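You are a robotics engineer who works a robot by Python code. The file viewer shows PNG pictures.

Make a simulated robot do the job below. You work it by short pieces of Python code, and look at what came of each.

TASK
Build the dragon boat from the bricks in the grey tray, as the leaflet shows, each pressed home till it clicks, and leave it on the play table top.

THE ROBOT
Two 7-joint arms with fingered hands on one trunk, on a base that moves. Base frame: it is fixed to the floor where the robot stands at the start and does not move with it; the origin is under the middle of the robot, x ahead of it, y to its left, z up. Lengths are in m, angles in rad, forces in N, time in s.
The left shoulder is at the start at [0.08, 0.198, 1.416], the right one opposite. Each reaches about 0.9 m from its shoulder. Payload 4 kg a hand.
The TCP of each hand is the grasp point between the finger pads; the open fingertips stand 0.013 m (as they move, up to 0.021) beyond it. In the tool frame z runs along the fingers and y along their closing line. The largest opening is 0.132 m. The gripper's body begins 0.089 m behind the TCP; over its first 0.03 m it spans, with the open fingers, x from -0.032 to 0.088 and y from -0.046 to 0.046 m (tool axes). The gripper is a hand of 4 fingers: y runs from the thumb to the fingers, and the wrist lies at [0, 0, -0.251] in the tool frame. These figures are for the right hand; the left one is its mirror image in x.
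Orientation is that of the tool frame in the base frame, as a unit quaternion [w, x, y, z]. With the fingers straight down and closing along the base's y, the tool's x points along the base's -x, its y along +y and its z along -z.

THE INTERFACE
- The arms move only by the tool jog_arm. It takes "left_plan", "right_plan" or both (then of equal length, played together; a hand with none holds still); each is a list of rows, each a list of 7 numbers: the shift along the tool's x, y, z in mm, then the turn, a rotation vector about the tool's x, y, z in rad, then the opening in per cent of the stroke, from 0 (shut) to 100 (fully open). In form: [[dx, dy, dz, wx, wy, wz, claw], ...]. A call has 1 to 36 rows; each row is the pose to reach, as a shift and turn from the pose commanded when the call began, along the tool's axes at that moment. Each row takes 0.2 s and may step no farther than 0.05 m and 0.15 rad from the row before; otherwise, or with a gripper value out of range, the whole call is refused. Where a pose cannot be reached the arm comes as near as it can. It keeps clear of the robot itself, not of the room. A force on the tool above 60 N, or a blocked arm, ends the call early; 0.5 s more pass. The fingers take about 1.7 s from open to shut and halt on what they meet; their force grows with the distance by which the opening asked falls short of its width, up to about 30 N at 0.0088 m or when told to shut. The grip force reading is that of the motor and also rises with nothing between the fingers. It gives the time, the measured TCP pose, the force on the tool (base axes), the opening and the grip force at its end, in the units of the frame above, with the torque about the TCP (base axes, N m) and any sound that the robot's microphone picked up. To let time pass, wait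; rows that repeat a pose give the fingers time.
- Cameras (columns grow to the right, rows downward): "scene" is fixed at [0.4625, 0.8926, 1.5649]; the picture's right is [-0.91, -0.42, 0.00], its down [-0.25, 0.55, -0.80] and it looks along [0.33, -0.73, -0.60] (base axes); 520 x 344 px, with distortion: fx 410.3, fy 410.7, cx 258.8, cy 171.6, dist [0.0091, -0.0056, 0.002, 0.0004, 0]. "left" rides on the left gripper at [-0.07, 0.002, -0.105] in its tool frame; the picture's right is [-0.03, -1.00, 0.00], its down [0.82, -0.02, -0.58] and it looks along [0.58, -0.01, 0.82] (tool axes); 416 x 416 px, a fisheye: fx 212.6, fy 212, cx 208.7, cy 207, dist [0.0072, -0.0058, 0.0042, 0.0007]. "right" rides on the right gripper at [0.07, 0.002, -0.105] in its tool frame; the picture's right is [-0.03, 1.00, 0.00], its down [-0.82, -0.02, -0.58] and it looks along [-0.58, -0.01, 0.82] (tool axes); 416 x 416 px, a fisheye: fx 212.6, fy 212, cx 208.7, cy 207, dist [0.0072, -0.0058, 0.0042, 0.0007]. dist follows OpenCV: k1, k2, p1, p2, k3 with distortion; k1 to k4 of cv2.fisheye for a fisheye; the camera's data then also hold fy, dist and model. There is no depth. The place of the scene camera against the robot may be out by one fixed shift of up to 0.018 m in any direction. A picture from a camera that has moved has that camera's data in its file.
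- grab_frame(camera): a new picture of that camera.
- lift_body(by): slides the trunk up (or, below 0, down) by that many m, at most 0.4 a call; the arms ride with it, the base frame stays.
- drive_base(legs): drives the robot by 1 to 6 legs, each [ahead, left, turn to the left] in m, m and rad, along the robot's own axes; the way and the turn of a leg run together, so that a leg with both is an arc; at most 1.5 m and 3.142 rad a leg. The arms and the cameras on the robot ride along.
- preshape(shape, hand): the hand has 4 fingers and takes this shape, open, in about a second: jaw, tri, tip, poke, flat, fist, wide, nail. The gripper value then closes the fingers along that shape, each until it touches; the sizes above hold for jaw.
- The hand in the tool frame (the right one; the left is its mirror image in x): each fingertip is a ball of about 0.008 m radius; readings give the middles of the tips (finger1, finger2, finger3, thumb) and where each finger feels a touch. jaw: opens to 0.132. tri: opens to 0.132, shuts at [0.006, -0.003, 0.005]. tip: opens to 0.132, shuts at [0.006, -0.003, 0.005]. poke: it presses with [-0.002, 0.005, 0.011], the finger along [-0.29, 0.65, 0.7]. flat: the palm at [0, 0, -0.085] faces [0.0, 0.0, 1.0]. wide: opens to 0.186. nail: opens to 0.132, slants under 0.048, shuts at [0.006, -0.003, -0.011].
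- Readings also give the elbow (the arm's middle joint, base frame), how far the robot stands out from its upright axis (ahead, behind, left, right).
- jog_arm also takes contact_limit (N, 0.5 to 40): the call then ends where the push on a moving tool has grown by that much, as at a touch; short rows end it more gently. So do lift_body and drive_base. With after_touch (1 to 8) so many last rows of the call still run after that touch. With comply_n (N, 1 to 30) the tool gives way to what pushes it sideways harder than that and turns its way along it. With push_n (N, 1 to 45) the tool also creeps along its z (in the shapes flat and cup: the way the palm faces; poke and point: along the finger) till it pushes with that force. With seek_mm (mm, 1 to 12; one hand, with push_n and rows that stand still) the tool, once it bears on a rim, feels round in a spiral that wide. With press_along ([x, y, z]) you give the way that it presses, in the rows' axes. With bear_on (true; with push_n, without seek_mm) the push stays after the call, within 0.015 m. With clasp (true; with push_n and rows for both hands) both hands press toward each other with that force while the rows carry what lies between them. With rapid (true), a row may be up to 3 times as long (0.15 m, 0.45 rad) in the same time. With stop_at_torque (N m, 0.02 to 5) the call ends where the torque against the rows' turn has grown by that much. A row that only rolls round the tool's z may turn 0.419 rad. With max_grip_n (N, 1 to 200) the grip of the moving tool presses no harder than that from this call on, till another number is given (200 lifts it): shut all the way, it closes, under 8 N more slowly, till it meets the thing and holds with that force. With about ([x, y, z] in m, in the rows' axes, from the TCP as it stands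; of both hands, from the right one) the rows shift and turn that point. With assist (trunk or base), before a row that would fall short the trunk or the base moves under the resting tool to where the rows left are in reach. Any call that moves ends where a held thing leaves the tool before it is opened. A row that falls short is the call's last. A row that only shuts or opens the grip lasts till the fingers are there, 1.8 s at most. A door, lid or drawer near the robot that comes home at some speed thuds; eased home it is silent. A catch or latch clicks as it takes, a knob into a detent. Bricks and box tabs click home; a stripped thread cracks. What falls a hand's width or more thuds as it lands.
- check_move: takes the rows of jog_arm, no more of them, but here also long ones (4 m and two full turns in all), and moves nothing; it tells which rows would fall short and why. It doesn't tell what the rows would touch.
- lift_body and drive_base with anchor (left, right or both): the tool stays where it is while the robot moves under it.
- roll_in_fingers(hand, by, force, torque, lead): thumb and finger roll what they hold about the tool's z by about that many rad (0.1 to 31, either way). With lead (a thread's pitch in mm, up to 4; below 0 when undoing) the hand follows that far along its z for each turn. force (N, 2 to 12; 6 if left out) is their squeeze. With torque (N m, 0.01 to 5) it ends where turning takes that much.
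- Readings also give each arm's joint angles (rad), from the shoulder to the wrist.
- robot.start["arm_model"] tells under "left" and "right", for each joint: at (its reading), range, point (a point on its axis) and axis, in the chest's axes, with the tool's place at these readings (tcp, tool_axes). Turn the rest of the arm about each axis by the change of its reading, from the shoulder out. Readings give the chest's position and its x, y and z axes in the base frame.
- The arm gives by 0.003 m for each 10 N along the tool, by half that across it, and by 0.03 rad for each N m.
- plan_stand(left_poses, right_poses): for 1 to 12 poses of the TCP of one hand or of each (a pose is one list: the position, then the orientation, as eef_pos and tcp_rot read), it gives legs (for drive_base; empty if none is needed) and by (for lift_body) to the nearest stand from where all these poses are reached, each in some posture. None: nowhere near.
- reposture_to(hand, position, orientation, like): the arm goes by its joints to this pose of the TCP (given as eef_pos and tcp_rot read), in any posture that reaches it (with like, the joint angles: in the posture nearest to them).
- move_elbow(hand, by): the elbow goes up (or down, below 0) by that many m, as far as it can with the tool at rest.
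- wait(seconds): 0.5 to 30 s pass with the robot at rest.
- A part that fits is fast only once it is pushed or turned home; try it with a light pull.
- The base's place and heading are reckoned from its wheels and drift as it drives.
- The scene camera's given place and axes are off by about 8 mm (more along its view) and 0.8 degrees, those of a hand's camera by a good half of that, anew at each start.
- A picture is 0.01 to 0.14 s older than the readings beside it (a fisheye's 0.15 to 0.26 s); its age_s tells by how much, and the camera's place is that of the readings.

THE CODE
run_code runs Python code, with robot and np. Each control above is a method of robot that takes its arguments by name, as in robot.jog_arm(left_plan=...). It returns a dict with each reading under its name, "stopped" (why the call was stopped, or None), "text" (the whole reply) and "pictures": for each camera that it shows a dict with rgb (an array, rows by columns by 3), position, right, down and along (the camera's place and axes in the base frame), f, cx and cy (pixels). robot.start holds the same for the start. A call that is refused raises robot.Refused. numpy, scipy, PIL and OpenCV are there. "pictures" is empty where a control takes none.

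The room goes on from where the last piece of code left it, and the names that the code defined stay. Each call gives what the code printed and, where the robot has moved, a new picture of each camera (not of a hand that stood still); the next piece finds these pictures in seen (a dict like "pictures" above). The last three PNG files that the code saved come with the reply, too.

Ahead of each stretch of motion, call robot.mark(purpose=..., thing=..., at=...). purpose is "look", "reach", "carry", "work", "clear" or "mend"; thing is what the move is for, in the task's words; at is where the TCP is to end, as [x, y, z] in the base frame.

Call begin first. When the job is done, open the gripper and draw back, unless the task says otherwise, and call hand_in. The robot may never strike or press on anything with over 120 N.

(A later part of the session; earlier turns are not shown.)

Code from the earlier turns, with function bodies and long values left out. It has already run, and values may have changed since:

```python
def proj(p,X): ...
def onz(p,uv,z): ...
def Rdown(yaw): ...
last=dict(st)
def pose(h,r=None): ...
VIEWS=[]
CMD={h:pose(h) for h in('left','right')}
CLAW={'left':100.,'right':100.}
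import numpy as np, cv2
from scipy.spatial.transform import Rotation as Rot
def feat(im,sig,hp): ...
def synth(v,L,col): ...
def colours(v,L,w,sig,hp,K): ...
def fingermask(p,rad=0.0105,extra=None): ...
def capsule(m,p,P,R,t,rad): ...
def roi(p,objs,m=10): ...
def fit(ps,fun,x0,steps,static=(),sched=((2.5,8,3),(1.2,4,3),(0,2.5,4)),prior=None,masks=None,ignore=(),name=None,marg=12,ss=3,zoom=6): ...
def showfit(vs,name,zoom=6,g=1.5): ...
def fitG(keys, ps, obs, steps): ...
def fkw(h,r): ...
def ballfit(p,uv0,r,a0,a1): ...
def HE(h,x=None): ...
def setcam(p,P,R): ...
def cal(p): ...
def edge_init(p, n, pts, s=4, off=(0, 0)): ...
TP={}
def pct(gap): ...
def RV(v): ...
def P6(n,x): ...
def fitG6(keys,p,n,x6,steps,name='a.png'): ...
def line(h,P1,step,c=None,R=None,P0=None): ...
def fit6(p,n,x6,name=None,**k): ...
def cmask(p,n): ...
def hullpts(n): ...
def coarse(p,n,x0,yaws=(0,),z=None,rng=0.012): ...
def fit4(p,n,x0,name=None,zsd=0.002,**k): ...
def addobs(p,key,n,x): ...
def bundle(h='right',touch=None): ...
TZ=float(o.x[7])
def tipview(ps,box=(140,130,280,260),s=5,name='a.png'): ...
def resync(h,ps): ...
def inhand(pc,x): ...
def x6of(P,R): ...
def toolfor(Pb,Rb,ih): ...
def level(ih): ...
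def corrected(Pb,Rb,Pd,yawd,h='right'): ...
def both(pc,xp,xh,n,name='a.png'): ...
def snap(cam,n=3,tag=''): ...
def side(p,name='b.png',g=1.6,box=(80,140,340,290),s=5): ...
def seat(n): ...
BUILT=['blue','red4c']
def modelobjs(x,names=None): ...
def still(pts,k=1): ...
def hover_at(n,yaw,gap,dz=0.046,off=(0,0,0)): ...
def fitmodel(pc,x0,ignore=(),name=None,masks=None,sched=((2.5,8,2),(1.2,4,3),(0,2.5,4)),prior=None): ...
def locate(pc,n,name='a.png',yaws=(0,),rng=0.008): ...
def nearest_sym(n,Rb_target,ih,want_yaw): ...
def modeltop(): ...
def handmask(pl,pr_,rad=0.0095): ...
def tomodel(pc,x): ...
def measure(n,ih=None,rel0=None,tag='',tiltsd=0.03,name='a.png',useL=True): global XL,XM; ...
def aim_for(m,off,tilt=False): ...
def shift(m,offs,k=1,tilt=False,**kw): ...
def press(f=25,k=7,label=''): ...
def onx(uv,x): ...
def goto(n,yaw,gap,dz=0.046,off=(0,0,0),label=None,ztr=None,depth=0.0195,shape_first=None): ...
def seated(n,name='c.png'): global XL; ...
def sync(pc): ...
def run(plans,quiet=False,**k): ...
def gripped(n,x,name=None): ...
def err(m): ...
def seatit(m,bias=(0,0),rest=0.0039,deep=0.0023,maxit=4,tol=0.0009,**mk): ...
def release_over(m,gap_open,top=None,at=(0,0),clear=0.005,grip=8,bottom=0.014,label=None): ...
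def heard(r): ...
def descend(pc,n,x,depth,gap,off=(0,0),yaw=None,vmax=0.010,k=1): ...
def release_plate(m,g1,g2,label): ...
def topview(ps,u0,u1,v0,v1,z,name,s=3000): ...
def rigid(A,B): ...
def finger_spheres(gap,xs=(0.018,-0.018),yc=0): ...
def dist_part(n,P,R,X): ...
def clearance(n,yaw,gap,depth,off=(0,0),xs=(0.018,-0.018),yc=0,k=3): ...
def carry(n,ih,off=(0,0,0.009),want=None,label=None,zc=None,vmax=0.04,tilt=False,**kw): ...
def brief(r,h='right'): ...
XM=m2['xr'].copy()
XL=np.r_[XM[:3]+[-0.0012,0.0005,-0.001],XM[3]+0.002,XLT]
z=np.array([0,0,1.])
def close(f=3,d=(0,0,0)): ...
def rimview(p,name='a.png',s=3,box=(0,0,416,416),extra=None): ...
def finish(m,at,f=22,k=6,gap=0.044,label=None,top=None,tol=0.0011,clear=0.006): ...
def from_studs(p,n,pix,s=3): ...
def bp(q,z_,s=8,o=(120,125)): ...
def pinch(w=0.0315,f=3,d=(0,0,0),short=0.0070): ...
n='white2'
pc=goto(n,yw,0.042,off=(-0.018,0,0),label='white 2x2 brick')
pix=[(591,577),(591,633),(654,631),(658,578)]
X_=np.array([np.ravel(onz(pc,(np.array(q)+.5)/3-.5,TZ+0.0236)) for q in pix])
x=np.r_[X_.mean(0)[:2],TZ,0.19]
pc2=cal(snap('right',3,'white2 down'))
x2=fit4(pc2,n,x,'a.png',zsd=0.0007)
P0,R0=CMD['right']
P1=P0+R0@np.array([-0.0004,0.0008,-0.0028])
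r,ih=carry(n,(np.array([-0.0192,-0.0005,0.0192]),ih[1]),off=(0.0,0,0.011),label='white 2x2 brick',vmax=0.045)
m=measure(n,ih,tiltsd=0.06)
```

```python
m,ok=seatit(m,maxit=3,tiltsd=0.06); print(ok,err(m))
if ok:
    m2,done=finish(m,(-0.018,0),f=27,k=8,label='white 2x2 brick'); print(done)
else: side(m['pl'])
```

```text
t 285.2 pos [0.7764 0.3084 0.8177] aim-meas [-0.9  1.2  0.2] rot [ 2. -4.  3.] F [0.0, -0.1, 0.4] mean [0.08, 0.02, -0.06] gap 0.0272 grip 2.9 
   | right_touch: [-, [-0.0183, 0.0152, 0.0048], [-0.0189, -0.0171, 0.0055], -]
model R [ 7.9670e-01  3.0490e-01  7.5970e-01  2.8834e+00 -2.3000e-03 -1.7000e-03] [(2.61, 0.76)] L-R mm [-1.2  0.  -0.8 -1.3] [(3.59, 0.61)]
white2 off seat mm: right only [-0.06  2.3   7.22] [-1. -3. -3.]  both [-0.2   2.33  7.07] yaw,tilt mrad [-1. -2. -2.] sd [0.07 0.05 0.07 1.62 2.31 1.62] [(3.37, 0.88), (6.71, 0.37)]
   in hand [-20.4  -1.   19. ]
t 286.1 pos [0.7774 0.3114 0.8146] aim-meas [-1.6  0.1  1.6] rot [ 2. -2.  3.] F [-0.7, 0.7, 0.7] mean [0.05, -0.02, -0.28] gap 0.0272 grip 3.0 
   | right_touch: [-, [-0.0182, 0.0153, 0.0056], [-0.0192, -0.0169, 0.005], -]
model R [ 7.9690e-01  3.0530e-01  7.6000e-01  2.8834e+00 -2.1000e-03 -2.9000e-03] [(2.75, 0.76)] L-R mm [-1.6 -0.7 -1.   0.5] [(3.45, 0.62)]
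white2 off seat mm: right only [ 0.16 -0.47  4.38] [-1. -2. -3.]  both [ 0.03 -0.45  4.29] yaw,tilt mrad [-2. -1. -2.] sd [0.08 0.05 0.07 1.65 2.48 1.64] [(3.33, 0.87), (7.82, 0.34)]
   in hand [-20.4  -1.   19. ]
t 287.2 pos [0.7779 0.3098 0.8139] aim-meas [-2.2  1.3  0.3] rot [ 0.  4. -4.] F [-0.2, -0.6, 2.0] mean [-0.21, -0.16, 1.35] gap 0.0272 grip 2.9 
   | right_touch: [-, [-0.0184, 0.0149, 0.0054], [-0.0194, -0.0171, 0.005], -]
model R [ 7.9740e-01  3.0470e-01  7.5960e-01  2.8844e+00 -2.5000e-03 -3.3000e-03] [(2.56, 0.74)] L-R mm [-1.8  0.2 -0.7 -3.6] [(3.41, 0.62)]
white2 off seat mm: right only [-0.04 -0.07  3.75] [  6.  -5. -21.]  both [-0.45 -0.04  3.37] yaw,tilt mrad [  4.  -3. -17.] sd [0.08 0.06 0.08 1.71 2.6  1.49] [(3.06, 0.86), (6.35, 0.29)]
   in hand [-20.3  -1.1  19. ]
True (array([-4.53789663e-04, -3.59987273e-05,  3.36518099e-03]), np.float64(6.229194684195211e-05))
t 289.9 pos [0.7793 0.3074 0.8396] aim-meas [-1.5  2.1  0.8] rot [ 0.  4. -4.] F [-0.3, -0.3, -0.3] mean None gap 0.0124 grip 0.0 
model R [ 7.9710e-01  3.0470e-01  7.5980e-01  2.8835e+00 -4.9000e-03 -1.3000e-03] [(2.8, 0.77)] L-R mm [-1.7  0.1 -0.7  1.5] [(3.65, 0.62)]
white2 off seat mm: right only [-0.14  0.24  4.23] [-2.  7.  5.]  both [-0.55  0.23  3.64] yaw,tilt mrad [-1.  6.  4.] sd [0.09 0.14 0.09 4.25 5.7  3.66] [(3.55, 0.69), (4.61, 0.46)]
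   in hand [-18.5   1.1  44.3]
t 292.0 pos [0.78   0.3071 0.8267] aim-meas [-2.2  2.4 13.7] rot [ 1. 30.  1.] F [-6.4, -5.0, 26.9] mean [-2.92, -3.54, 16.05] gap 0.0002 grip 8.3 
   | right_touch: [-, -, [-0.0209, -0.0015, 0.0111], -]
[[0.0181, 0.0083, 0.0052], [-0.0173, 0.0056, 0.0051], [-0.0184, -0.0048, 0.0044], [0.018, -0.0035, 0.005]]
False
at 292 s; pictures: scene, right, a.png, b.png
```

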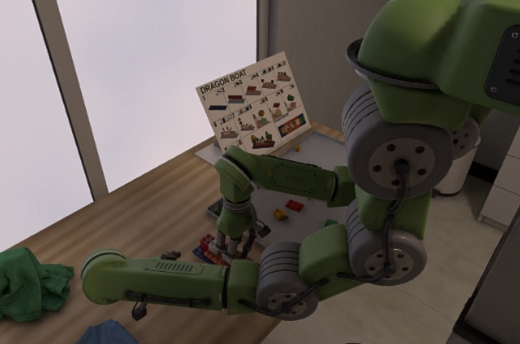

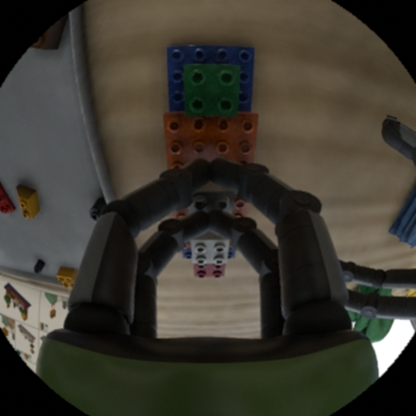

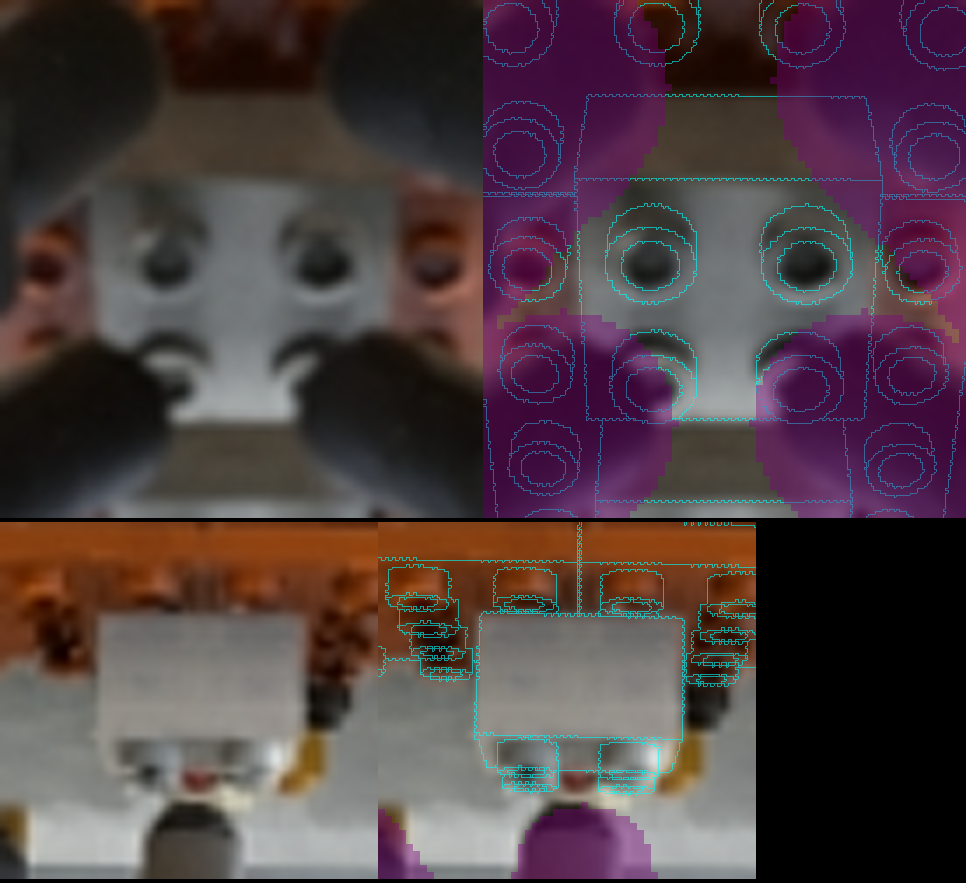

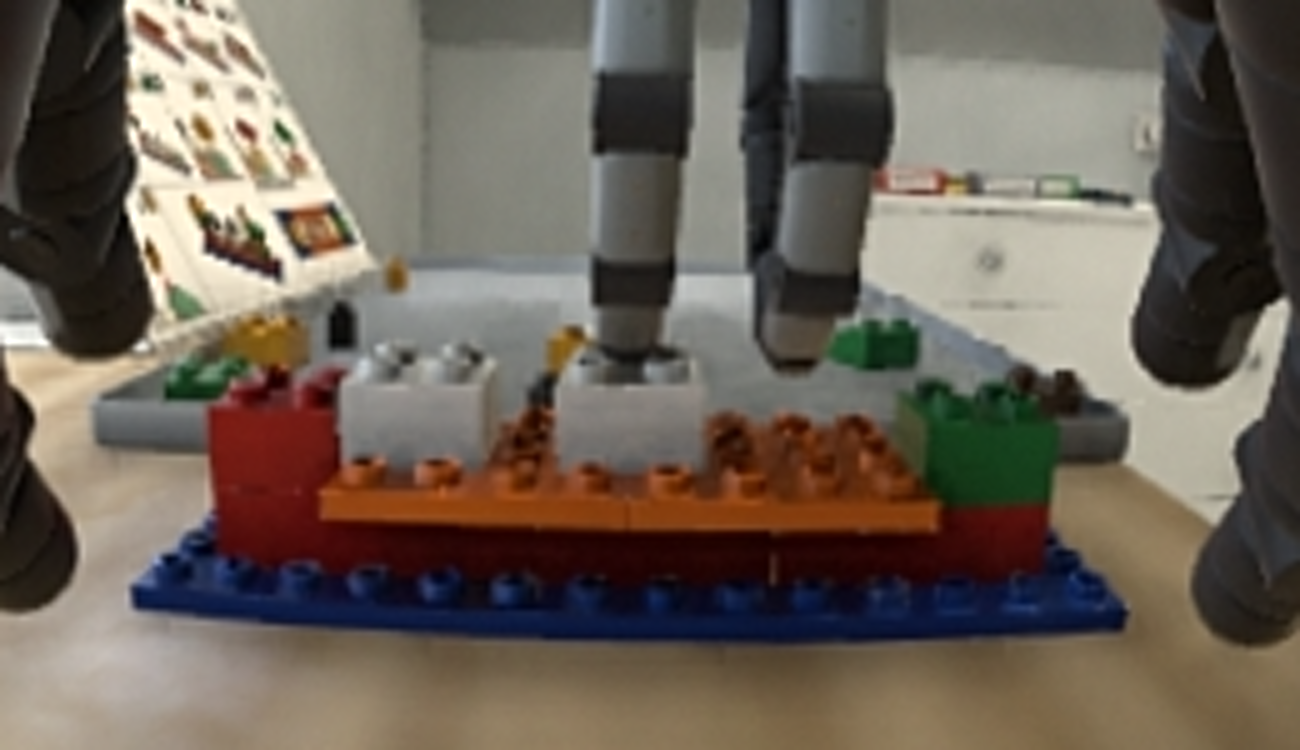

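```python
BUILT.append('white2'); XLs,XMs=XL.copy(),XM.copy(); seated('white2',None); XL,XM=XLs,XMs
r=press(33,5,'white 2x2 brick'); print(r['right_fingertips'])
seated('white2','b.png'); XL,XM=XLs,XMs
```

```text
white2 side check: along -0.06 mm, up 1.10 mm, pitch -39 mrad [(5.59, 0.4)] [(3.79, 0.58)] model moved [ 0.5  0.2 -0.4 -0.7]
t 293.2 pos [0.7799 0.3089 0.8264] aim-meas [ -2.1   0.6 -12.9] rot [-2. 38. -1.] F [-7.0, -3.2, 33.2] mean [-6.8, -3.98, 30.23] gap 0.0002 grip 7.8 
   | heard: click
[[0.0181, 0.0083, 0.0052], [-0.0185, 0.0043, 0.0036], [-0.018, -0.0048, 0.0034], [0.018, -0.0035, 0.005]]
white2 side check: along -0.19 mm, up 0.37 mm, pitch 6 mrad [(5.56, 0.47)] [(3.72, 0.58)] model moved [-0.1  0.4 -0.4 -4.1]
at 293 s; pictures: scene, b.png
```

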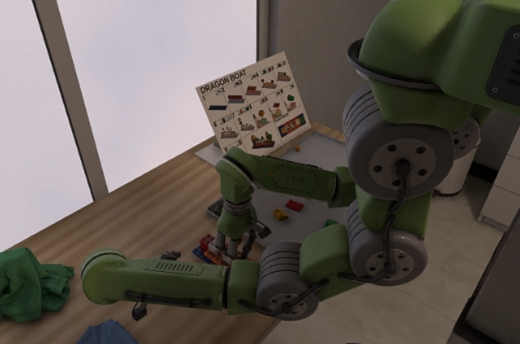

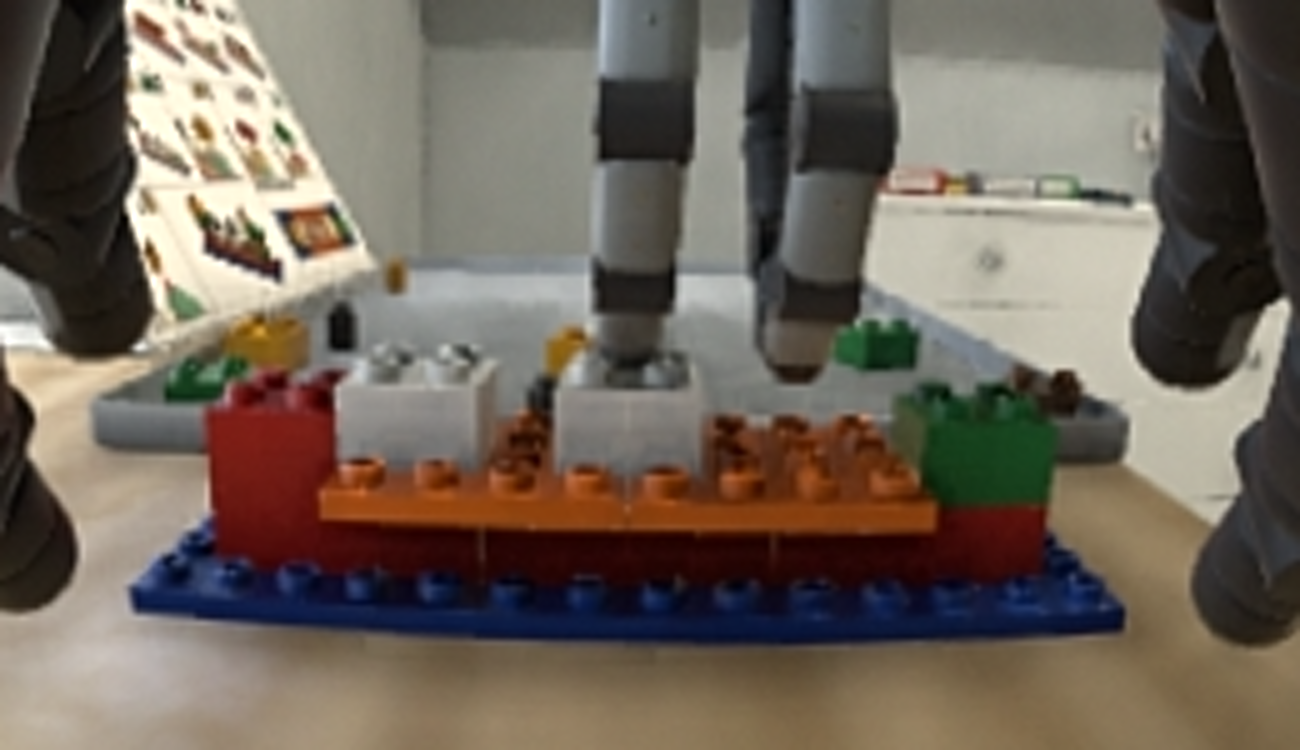

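```python
cands=[v for v in VIEWS if v['cam']=='right' and v['tag'] in('green1','or2 lifted','white2')]
print([(v['tag']) for v in cands])
va=cal([v for v in cands if v['tag']=='or2 lifted'][-1]); vb=cal([v for v in cands if v['tag']=='green1'][-1]); vc=cal([v for v in cands if v['tag']=='green1'][0])
for v_,nm_ in((va,None),(vb,None),(vc,None)):
    xx=fit4(v_,'brown',TP['brown'],nm_)
def around(p,X,w=45): 
    uv=np.ravel(proj(p,X)).astype(int); return (max(0,uv[0]-w),max(0,uv[1]-w),min(416,uv[0]+w),min(416,uv[1]+w))
for v_,nm_ in((va,'a.png'),(vb,'b.png')):
    b_=around(v_,TP['brown'][:3]); print(b_); rimview(v_,nm_,s=10,box=b_)
```

```text
['or2 lifted', 'green1', 'green1', 'green1', 'green1', 'white2', 'white2', 'white2', 'white2', 'white2']
brown [0.6173 0.2154 0.7635 0.8621] [0.08 0.13 0.17 2.79] [(1.85, 0.39)]
brown [0.6176 0.2162 0.765  0.8551] [0.05 0.17 0.19 3.92] [(2.73, 0.56)]
brown [0.617  0.2171 0.7653 0.8502] [0.04 0.17 0.16 3.4 ] [(2.7, 0.52)]
(np.int64(283), np.int64(113), np.int64(373), np.int64(203))
(np.int64(14), np.int64(81), np.int64(104), np.int64(171))
at 293 s; pictures: a.png, b.png
```

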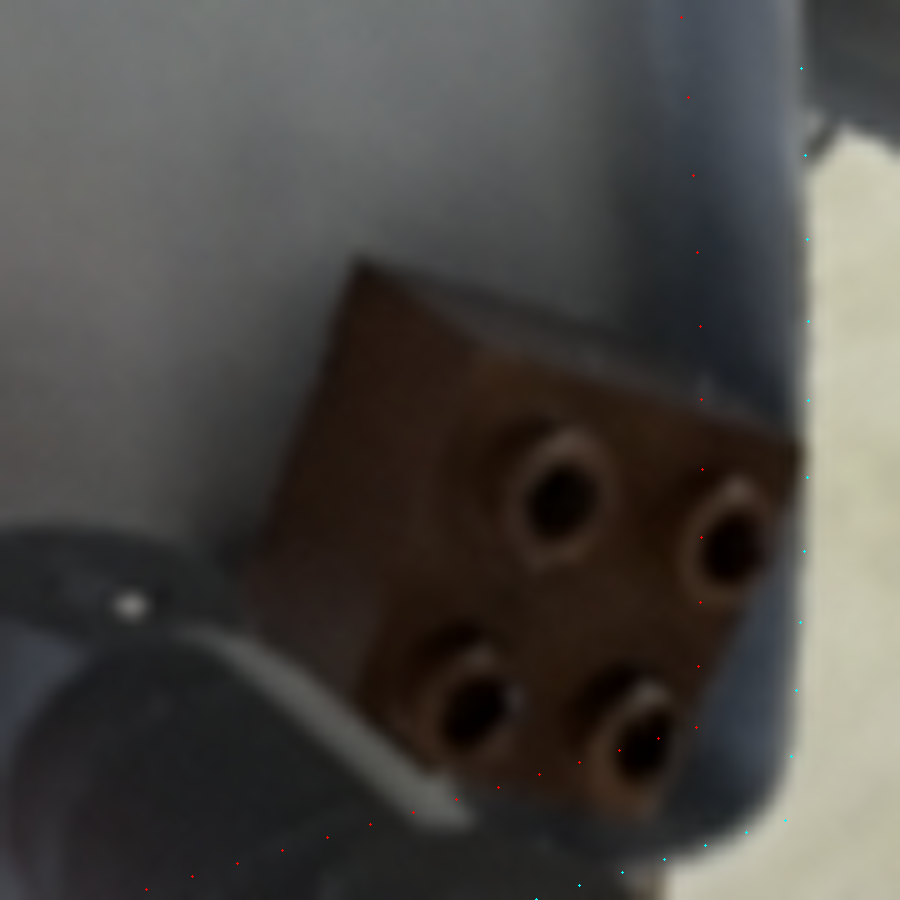

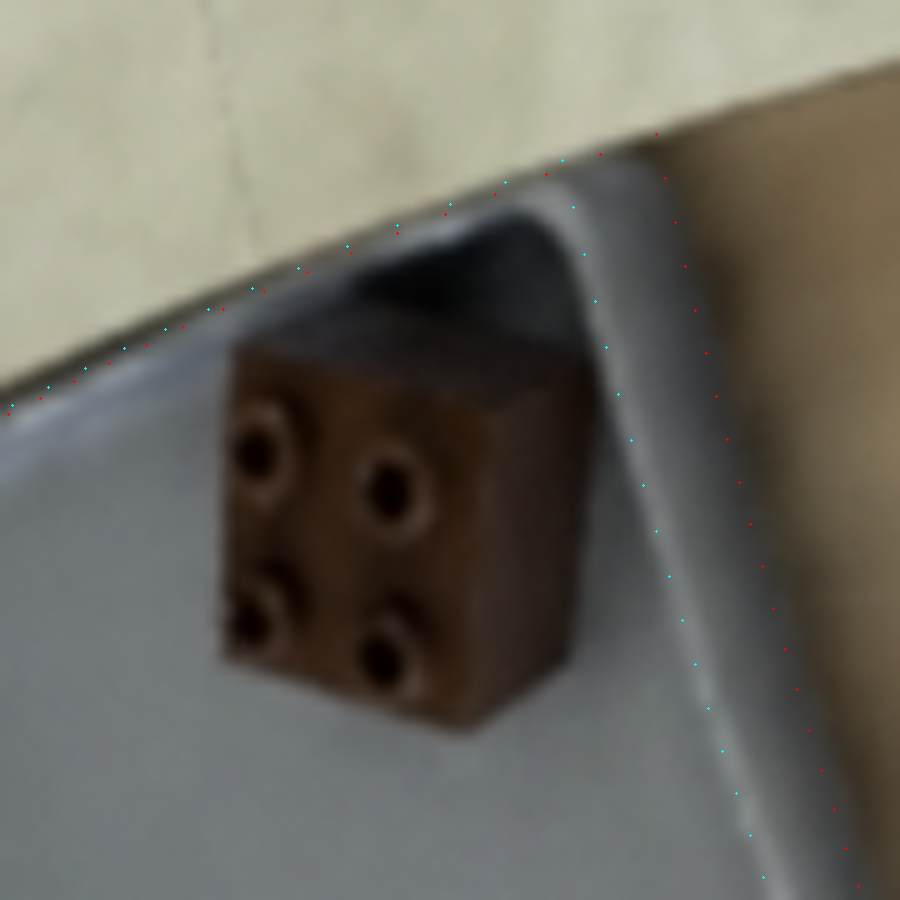

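```python
n='brown'; TP[n]=np.array([0.6172,0.216,TZ,0.857])
Ph,Rh,g=hover_at(n,0.857,0.042,0.046,(-0.018,0.006,0))
print(Ph); 
pc=goto(n,0.857,0.042,off=(-0.018,0.006,0),label='brown 2x2 brick',depth=0.034)
print(last['right_elbow'])
seated('white2')
x=fit4(pc,n,TP[n],'a.png'); print(inhand(pc,x)[0]*1000, last['right_fingertips'])
rimview(pc,'b.png')
```

```text
[0.60995055 0.19846588 0.80882143]
t 296.3 pos [0.6092 0.1962 0.8099] aim-meas [ 0.8  2.3 -1.1] rot [ 1. -2. -1.] F [-0.1, 0.4, -0.3] mean [0.26, 0.39, -0.03] gap 0.043 grip 0.0 
[0.3467, 0.0454, 0.9983]
white2 side check: along 0.12 mm, up -0.18 mm, pitch -16 mrad [(4.98, 0.5)] [(3.57, 0.6)] model moved [ 0.6  0.1 -0.8 -0.6]
brown [0.6176 0.2173 0.7618 0.8644] [0.07 0.09 0.17 2.63] [(2.27, 0.68)]
[-20.23504708   8.17448502  47.8801616 ] [[0.0185, 0.0287, 0.005], [-0.0184, 0.0292, 0.0048], [-0.0184, -0.0275, 0.0049], [0.0184, -0.0295, 0.0056]]
at 296 s; pictures: scene, right, c.png, a.png, b.png
```

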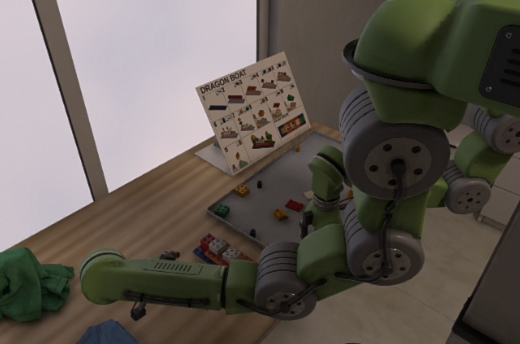

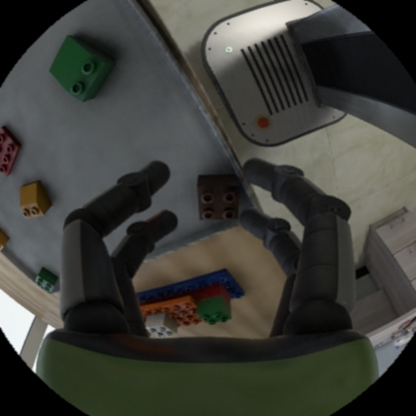

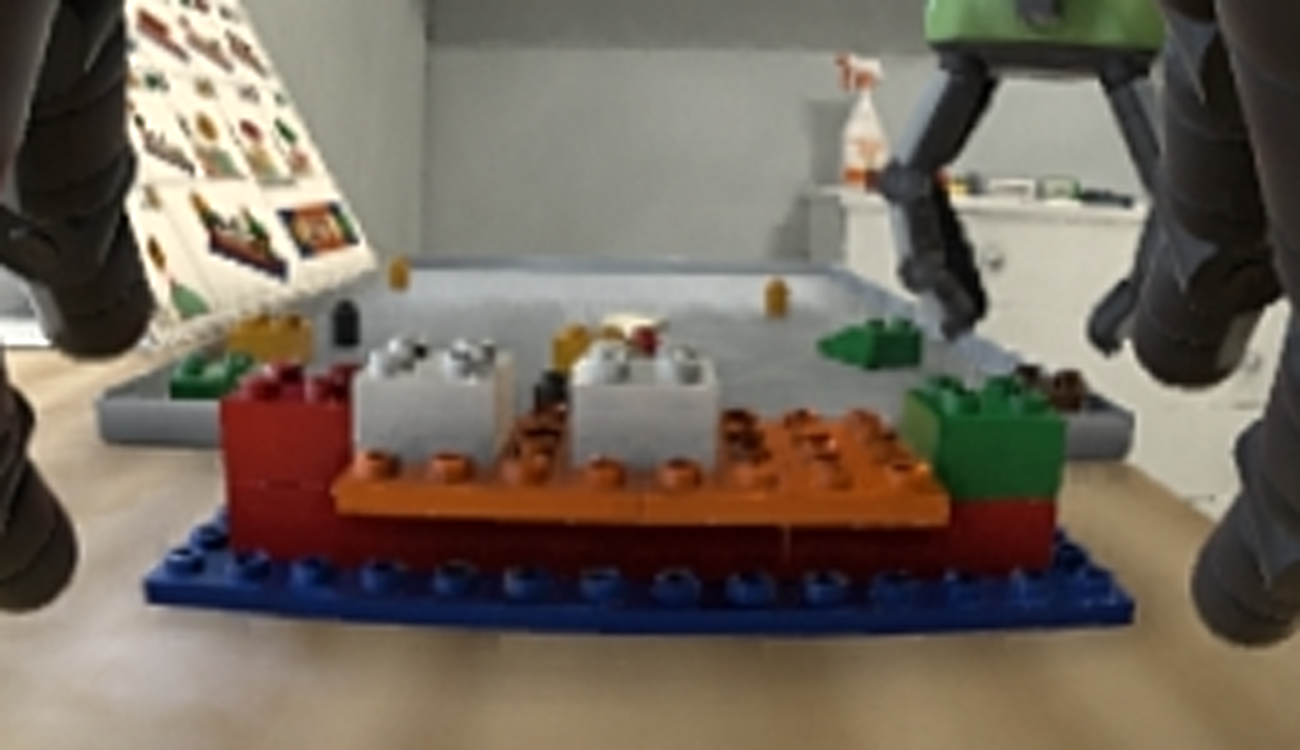

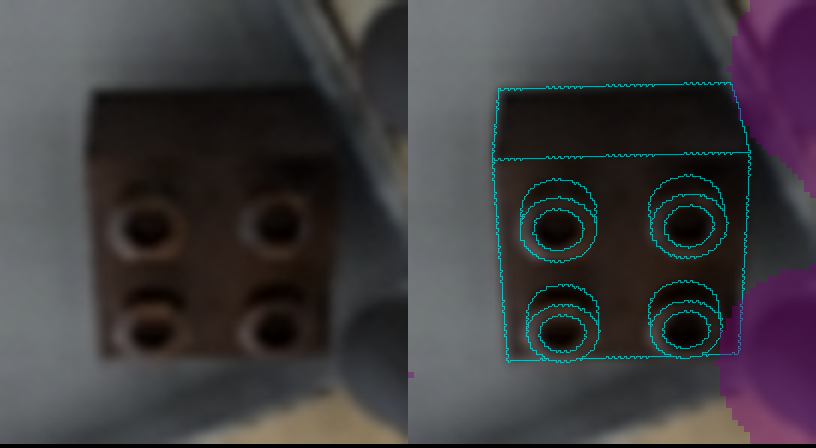

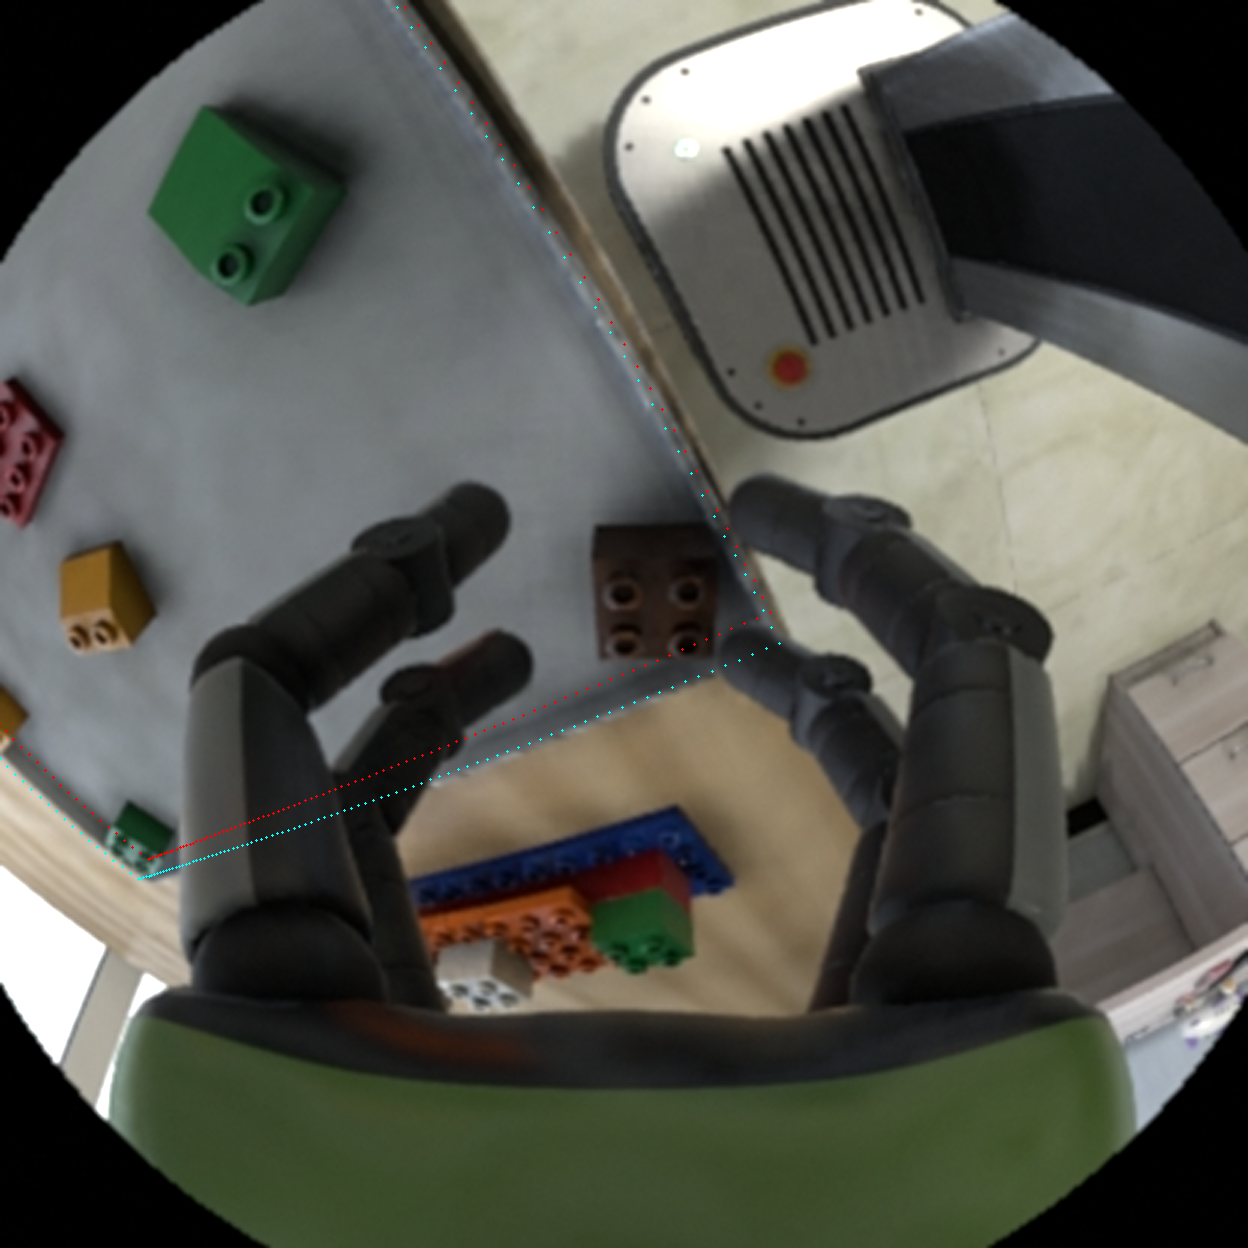

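```python
xg=locate(pc,'gslope',name='c.png'); print(TP['gslope']); TP['gslope']=xg
P0,R0=CMD['right']; c=CLAW['right']; T=lambda a,b,d_: P0+R0@np.array([a,b,d_])/1000
robot.mark(purpose='work',thing='brown 2x2 brick',at=list(map(float,T(7,-45,13))))
pts=[(T(*q),R0,c) for q in [(-0.8,0,5),(-1.6,0,10.5),(-1.8,-1.5,13),(-1.8,-5,13.2),(-1.5,-10,13.2),(0,-17,13.2),(2,-25,13.2),(4,-33,13.2),(6,-41,13.2),(7,-45,13.2),(7,-45.5,13.2),(6,-39,13),(0,-33,13),(-7,-31,13),(-11,-30.5,13)]]
r=run({'right':still(pts,2)})
pc=cal(snap('right',3,'brown raked')); P_,R_=pc['tool']; TP[n]=np.r_[P_[:2],TZ,0.86]
x=locate(pc,n,yaws=(-0.3,-0.15,0,0.15,0.3),rng=0.012); print(inhand(pc,x)[0]*1000); rimview(pc,'b.png')
```

```text
gslope [ 0.6148  0.0686  0.7658 -1.4676] [0.08 0.08 0.17 2.37] [(2.24, 0.57)]
[ 0.61608494  0.06569345  0.76282143 -1.45493056]
t 299.8 pos [0.6414 0.184  0.7961] aim-meas [-1.2  2.8 -0.3] rot [ 2.  1. -1.] F [0.4, 0.5, 0.2] mean [-0.21, -0.14, 0.03] gap 0.0428 grip 0.1 
brown [0.6441 0.1819 0.7628 0.8627] [0.06 0.06 0.14 2.02] [(2.14, 0.69)]
[ 0.37344626 -3.23630127 33.41862385]
at 300 s; pictures: scene, right, c.png, a.png, b.png
```

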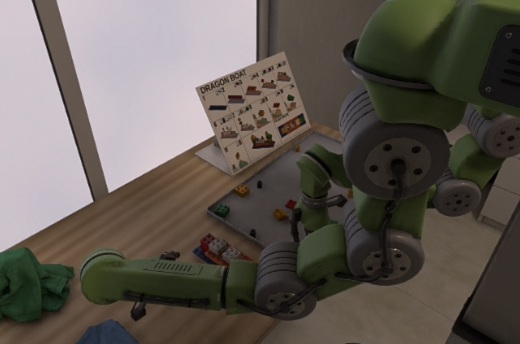

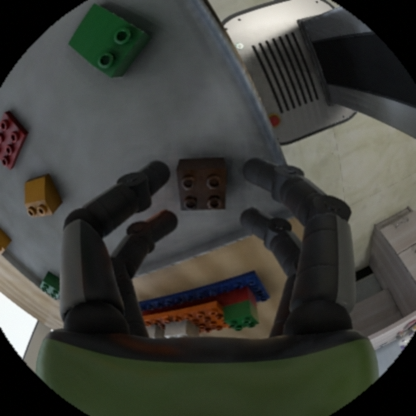

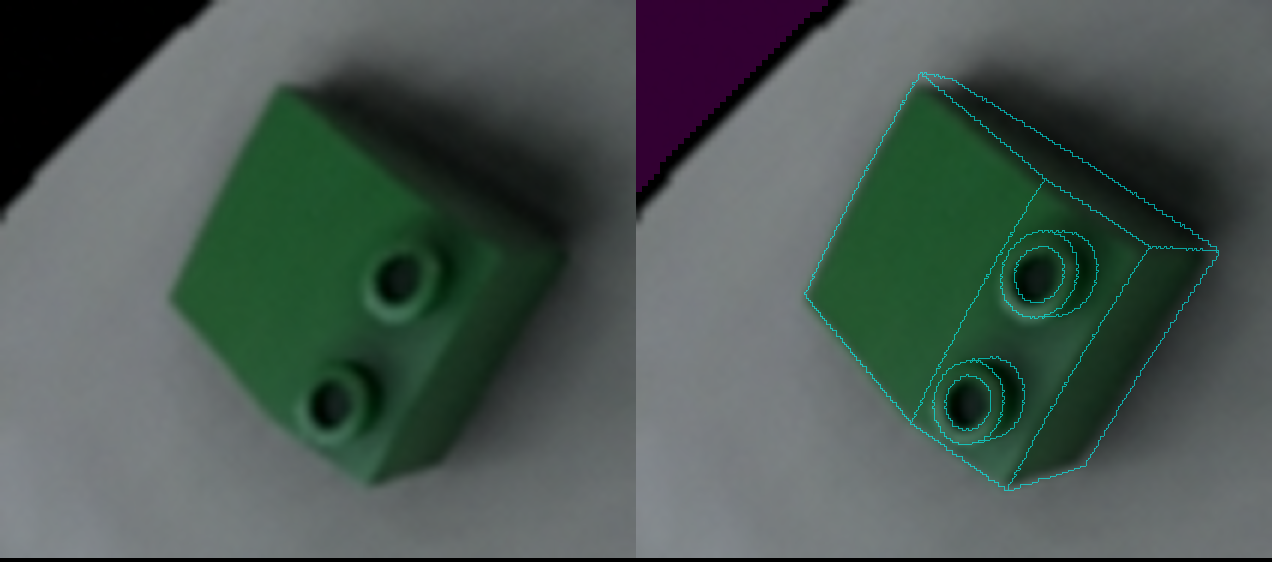

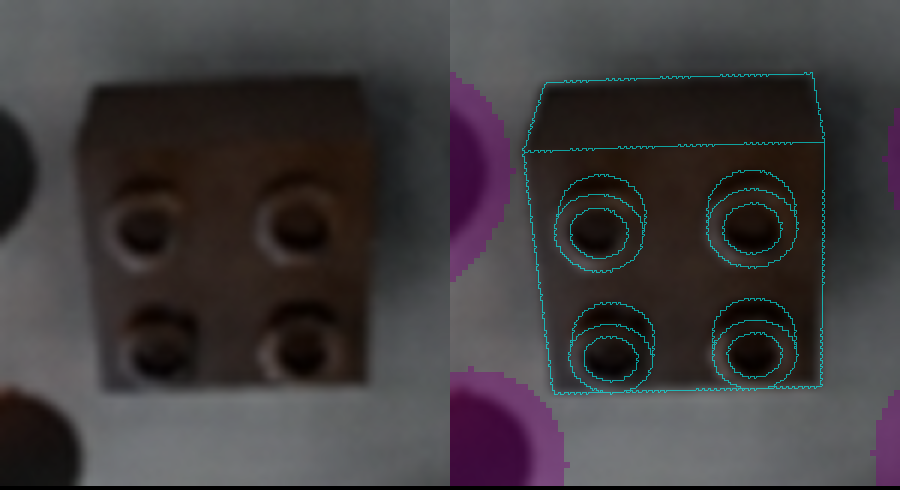

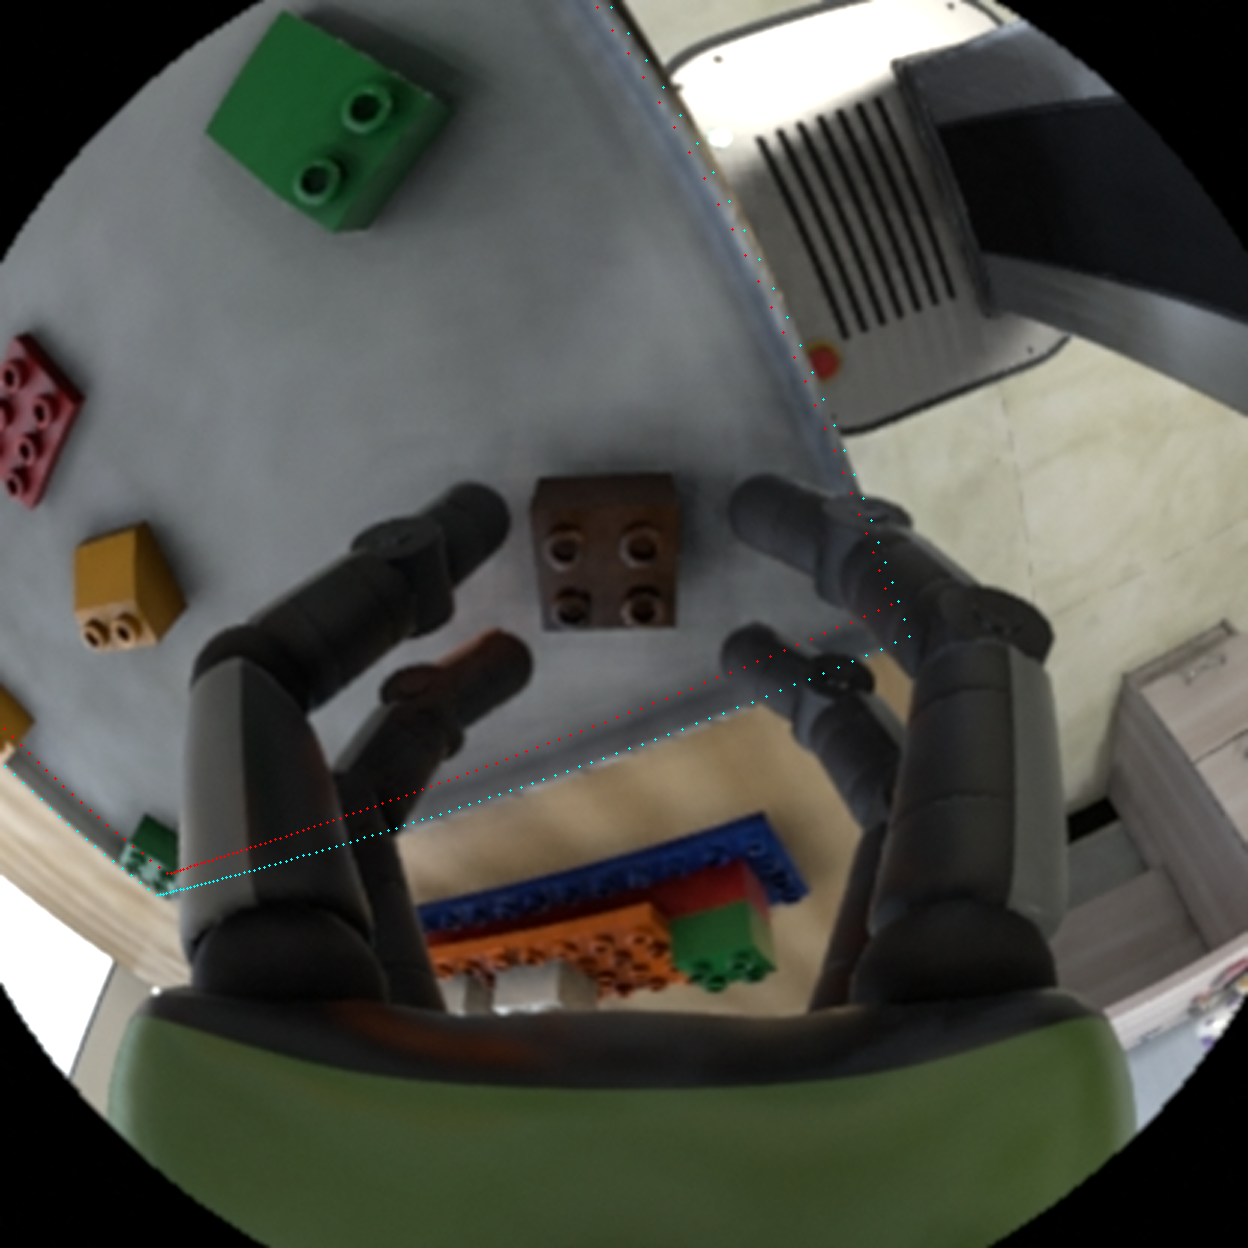

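```python
TP[n]=x.copy(); print(clearance(n,x[3],0.043,0.020))
P0,R0=CMD['right']; t=inhand(pc,x)[0]; c=CLAW['right']
robot.mark(purpose='reach',thing='brown 2x2 brick',at=[float(x[0]),float(x[1]),TZ+0.02])
d=np.array([t[0],t[1]*0.85,t[2]-0.0203])
r=run({'right':still([(P0+R0@(d*[.7,.7,.25]),R0,c),(P0+R0@(d*[1,1,.65]),R0,c),(P0+R0@d,R0,c)],2)})
pc2=cal(snap('right',3,'brown down')); x2=fit4(pc2,n,x,None); t=inhand(pc2,x2)[0]; print(t*1000)
if abs(t[0])<0.003 and abs(t[1])<0.003 and abs(t[2]-0.02)<0.003:
    r=close(3,(t[0]*0.6,t[1]*0.3,(t[2]-0.0203)*0.6)); ih=gripped(n,x2,'a.png'); print(Rot.from_matrix(ih[1]).as_euler('xyz'))
```

```text
[('rim0', 8.0), ('rim1', 14.6), ('gslope', 49.7)]
t 301.0 pos [0.6421 0.1819 0.782 ] aim-meas [-0.1  2.8  0.7] rot [ 1. -2. -1.] F [-0.3, 0.2, 0.2] mean [0.19, 0.18, 0.08] gap 0.0428 grip 0.0 
brown [0.6443 0.1819 0.7617 0.8659] [0.06 0.06 0.12 1.99] [(2.1, 0.68)]
[-0.37189474 -1.51383246 20.44328675]
t 303.0 pos [0.6426 0.1813 0.7831] aim-meas [-0.1  3.3 -0.5] rot [-2. -1. -1.] F [0.7, -0.2, 1.0] mean None gap 0.0106 grip 1.9 STOPPED stopped in row 2 (right hand): the held thing left the tool; the commanded pose is now the measured one
   | right_touch: [[0.0151, 0.0094, 0.0058], [-0.0134, 0.0076, 0.0061], [-0.0137, -0.01, 0.0046], [0.0129, -0.01, 0.0053]]
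   | stopped in row 2 (right hand): the held thing left the tool; the commanded pose is now the measured one
   tips [[0.018, 0.0148, 0.0064], [-0.018, 0.0122, 0.0047], [-0.0174, -0.0156, 0.0051], [0.019, -0.0144, 0.0061]]
brown [ 0.6363  0.1767  0.7759  0.9527 -0.0186 -0.0021] [ 0.36  0.32  0.56 11.11 12.4  13.65] [(3.22, 0.12)]
   in hand [8.6 2.2 7.6]
[ 3.12797795 -0.01373316  3.04758223]
at 303 s; pictures: scene, right, a.png
```

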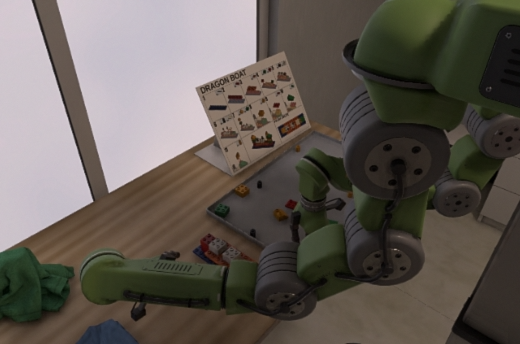

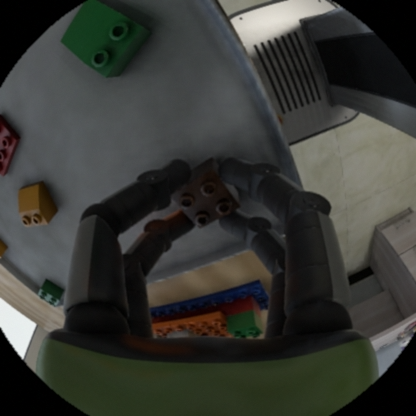

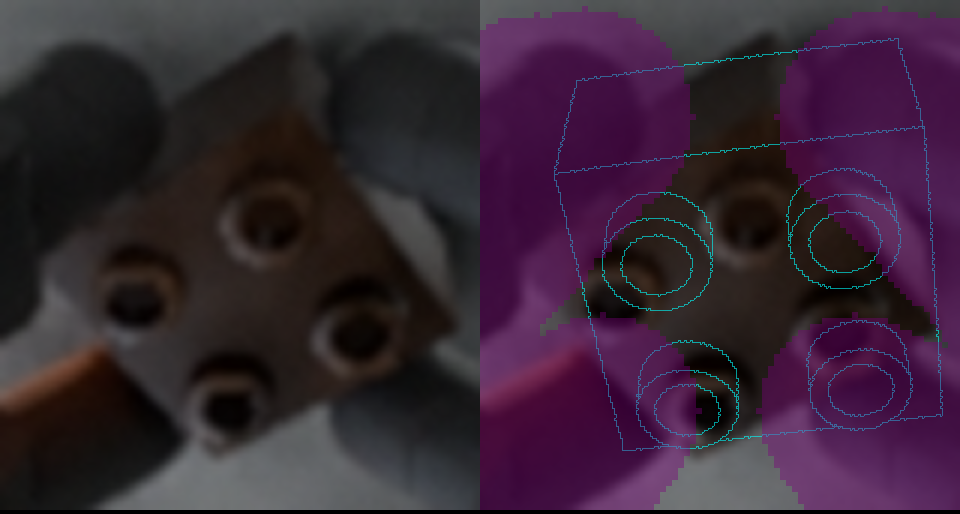

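```python
pc=cal(snap('right',3,'brown spun'))
best=[]
for yw in (0.86+0.6,0.86+0.785,0.86+0.95):
    best.append(fit4(pc,n,np.r_[pc['tool'][0][:2],TZ,yw],None))
x=fit6(pc,n,np.r_[best[1],0,0],'a.png',prior=(np.r_[best[1],0,0],[.01,.01,.003,.2,.03,.03])); print(inhand(pc,x)[0]*1000, pose('right'), CMD['right'][0], CLAW)
TP[n]=np.r_[x[:2],TZ,x[3]]
for k in range(-2,2):
    yw=x[3]+k*np.pi/2; print(round(yw,2),clearance(n,yw,0.042,0.0218,off=(-0.018,0),k=2))
```

```text
brown [0.644  0.1808 0.7633 1.4275] [0.08 0.09 0.18 2.66] [(1.96, 0.71)]
brown [0.644  0.1809 0.7632 1.4285] [0.08 0.09 0.18 2.59] [(1.95, 0.71)]
brown [0.644  0.1809 0.7631 1.4288] [0.08 0.09 0.18 2.55] [(1.95, 0.71)]
brown [ 0.6443  0.181   0.7631  1.4275  0.0054 -0.0121] [0.12 0.1  0.17 2.72 2.76 4.09] [(1.92, 0.71)]
[ 0.14376705 -1.04787579 20.3640396 ] (array([0.6426, 0.1813, 0.7831]), array([[-6.53658722e-01, -7.56788994e-01, -8.32551149e-04],
       [-7.56788994e-01,  6.53656721e-01,  1.81920431e-03],
       [-8.32551149e-04,  1.81920431e-03, -9.99997999e-01]])) [0.6426 0.1813 0.7831] {'left': 100.0, 'right': 0}
-1.71 [('rim1', 9.7), ('rim0', 10.1)]
-0.14 [('rim1', 10.9), ('rim0', 11.8)]
1.43 [('rim0', 11.9), ('rim1', 44.5)]
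3.0 [('rim1', 8.9), ('gslope', 35.5)]
at 303 s; pictures: a.png
```

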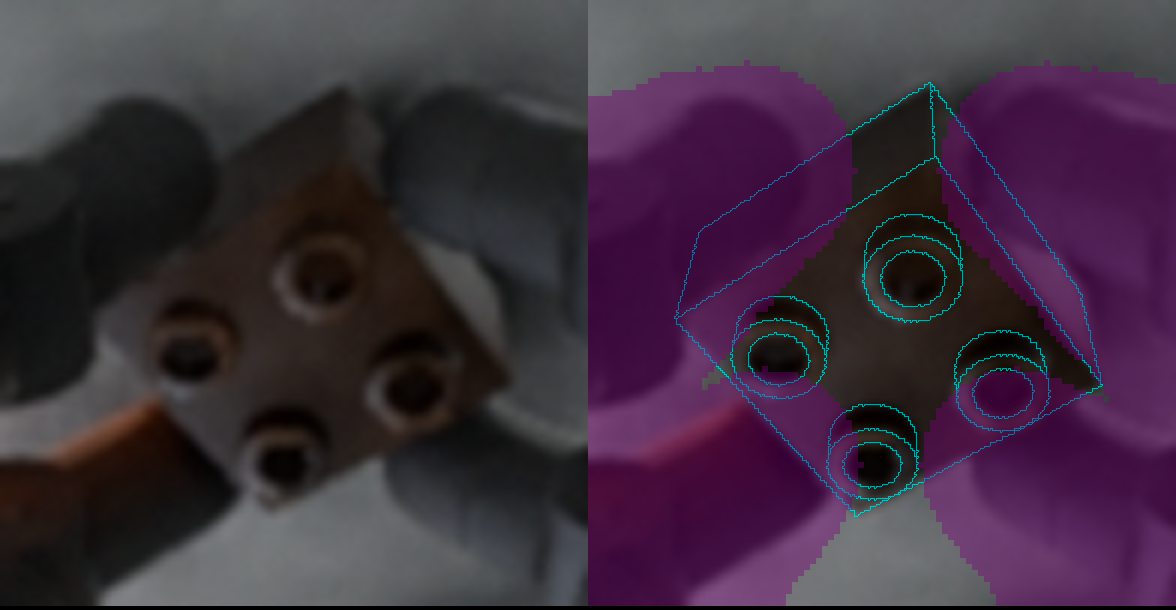

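```python
P0,R0=CMD['right']; g=pct(0.044); yw=-0.10; R1=Rdown(yw)
Pc=np.array([x[0],x[1],P0[2]+0.0015]); P1=Pc+R1@np.array([0.018,0,0])
robot.mark(purpose='mend',thing='brown 2x2 brick',at=list(map(float,P1)))
y0=np.arctan2(-R0[1,0],-R0[0,0])
pts=[(P0,R0,pct(0.038)),(P0+z*0.001,Rdown(y0-0.03),g)]
for s_,u_ in [(0.16,0),(0.31,0),(0.46,0),(0.61,0.05),(0.76,0.25),(0.9,0.6),(1,0.9),(1,1)]:
    pts.append((Pc+(P1-Pc)*u_,Rdown(y0+(yw-y0)*s_),g))
r=run({'right':still(pts,2)})
pc2=cal(snap('right',3,'brown down2')); x2=fit4(pc2,n,np.r_[x[:2],TZ,1.5],'a.png'); t=inhand(pc2,x2); print(t[0]*1000,Rot.from_matrix(t[1]).as_euler('xyz'))
```

```text
t 306.5 pos [0.6277 0.1819 0.7863] aim-meas [-1.3  0.9 -1.7] rot [ 2. -2.  0.] F [-0.5, -0.6, 0.0] mean [-0.13, 0.3, -0.27] gap 0.0431 grip 0.0 
brown [0.6441 0.1809 0.7646 1.5738] [0.08 0.02 0.1  1.59] [(2.79, 0.8)]
[-15.72571242   0.76840673  21.09366748] [3.13938975e+00 1.43784716e-03 1.46811460e+00]
at 307 s; pictures: scene, right, a.png
```

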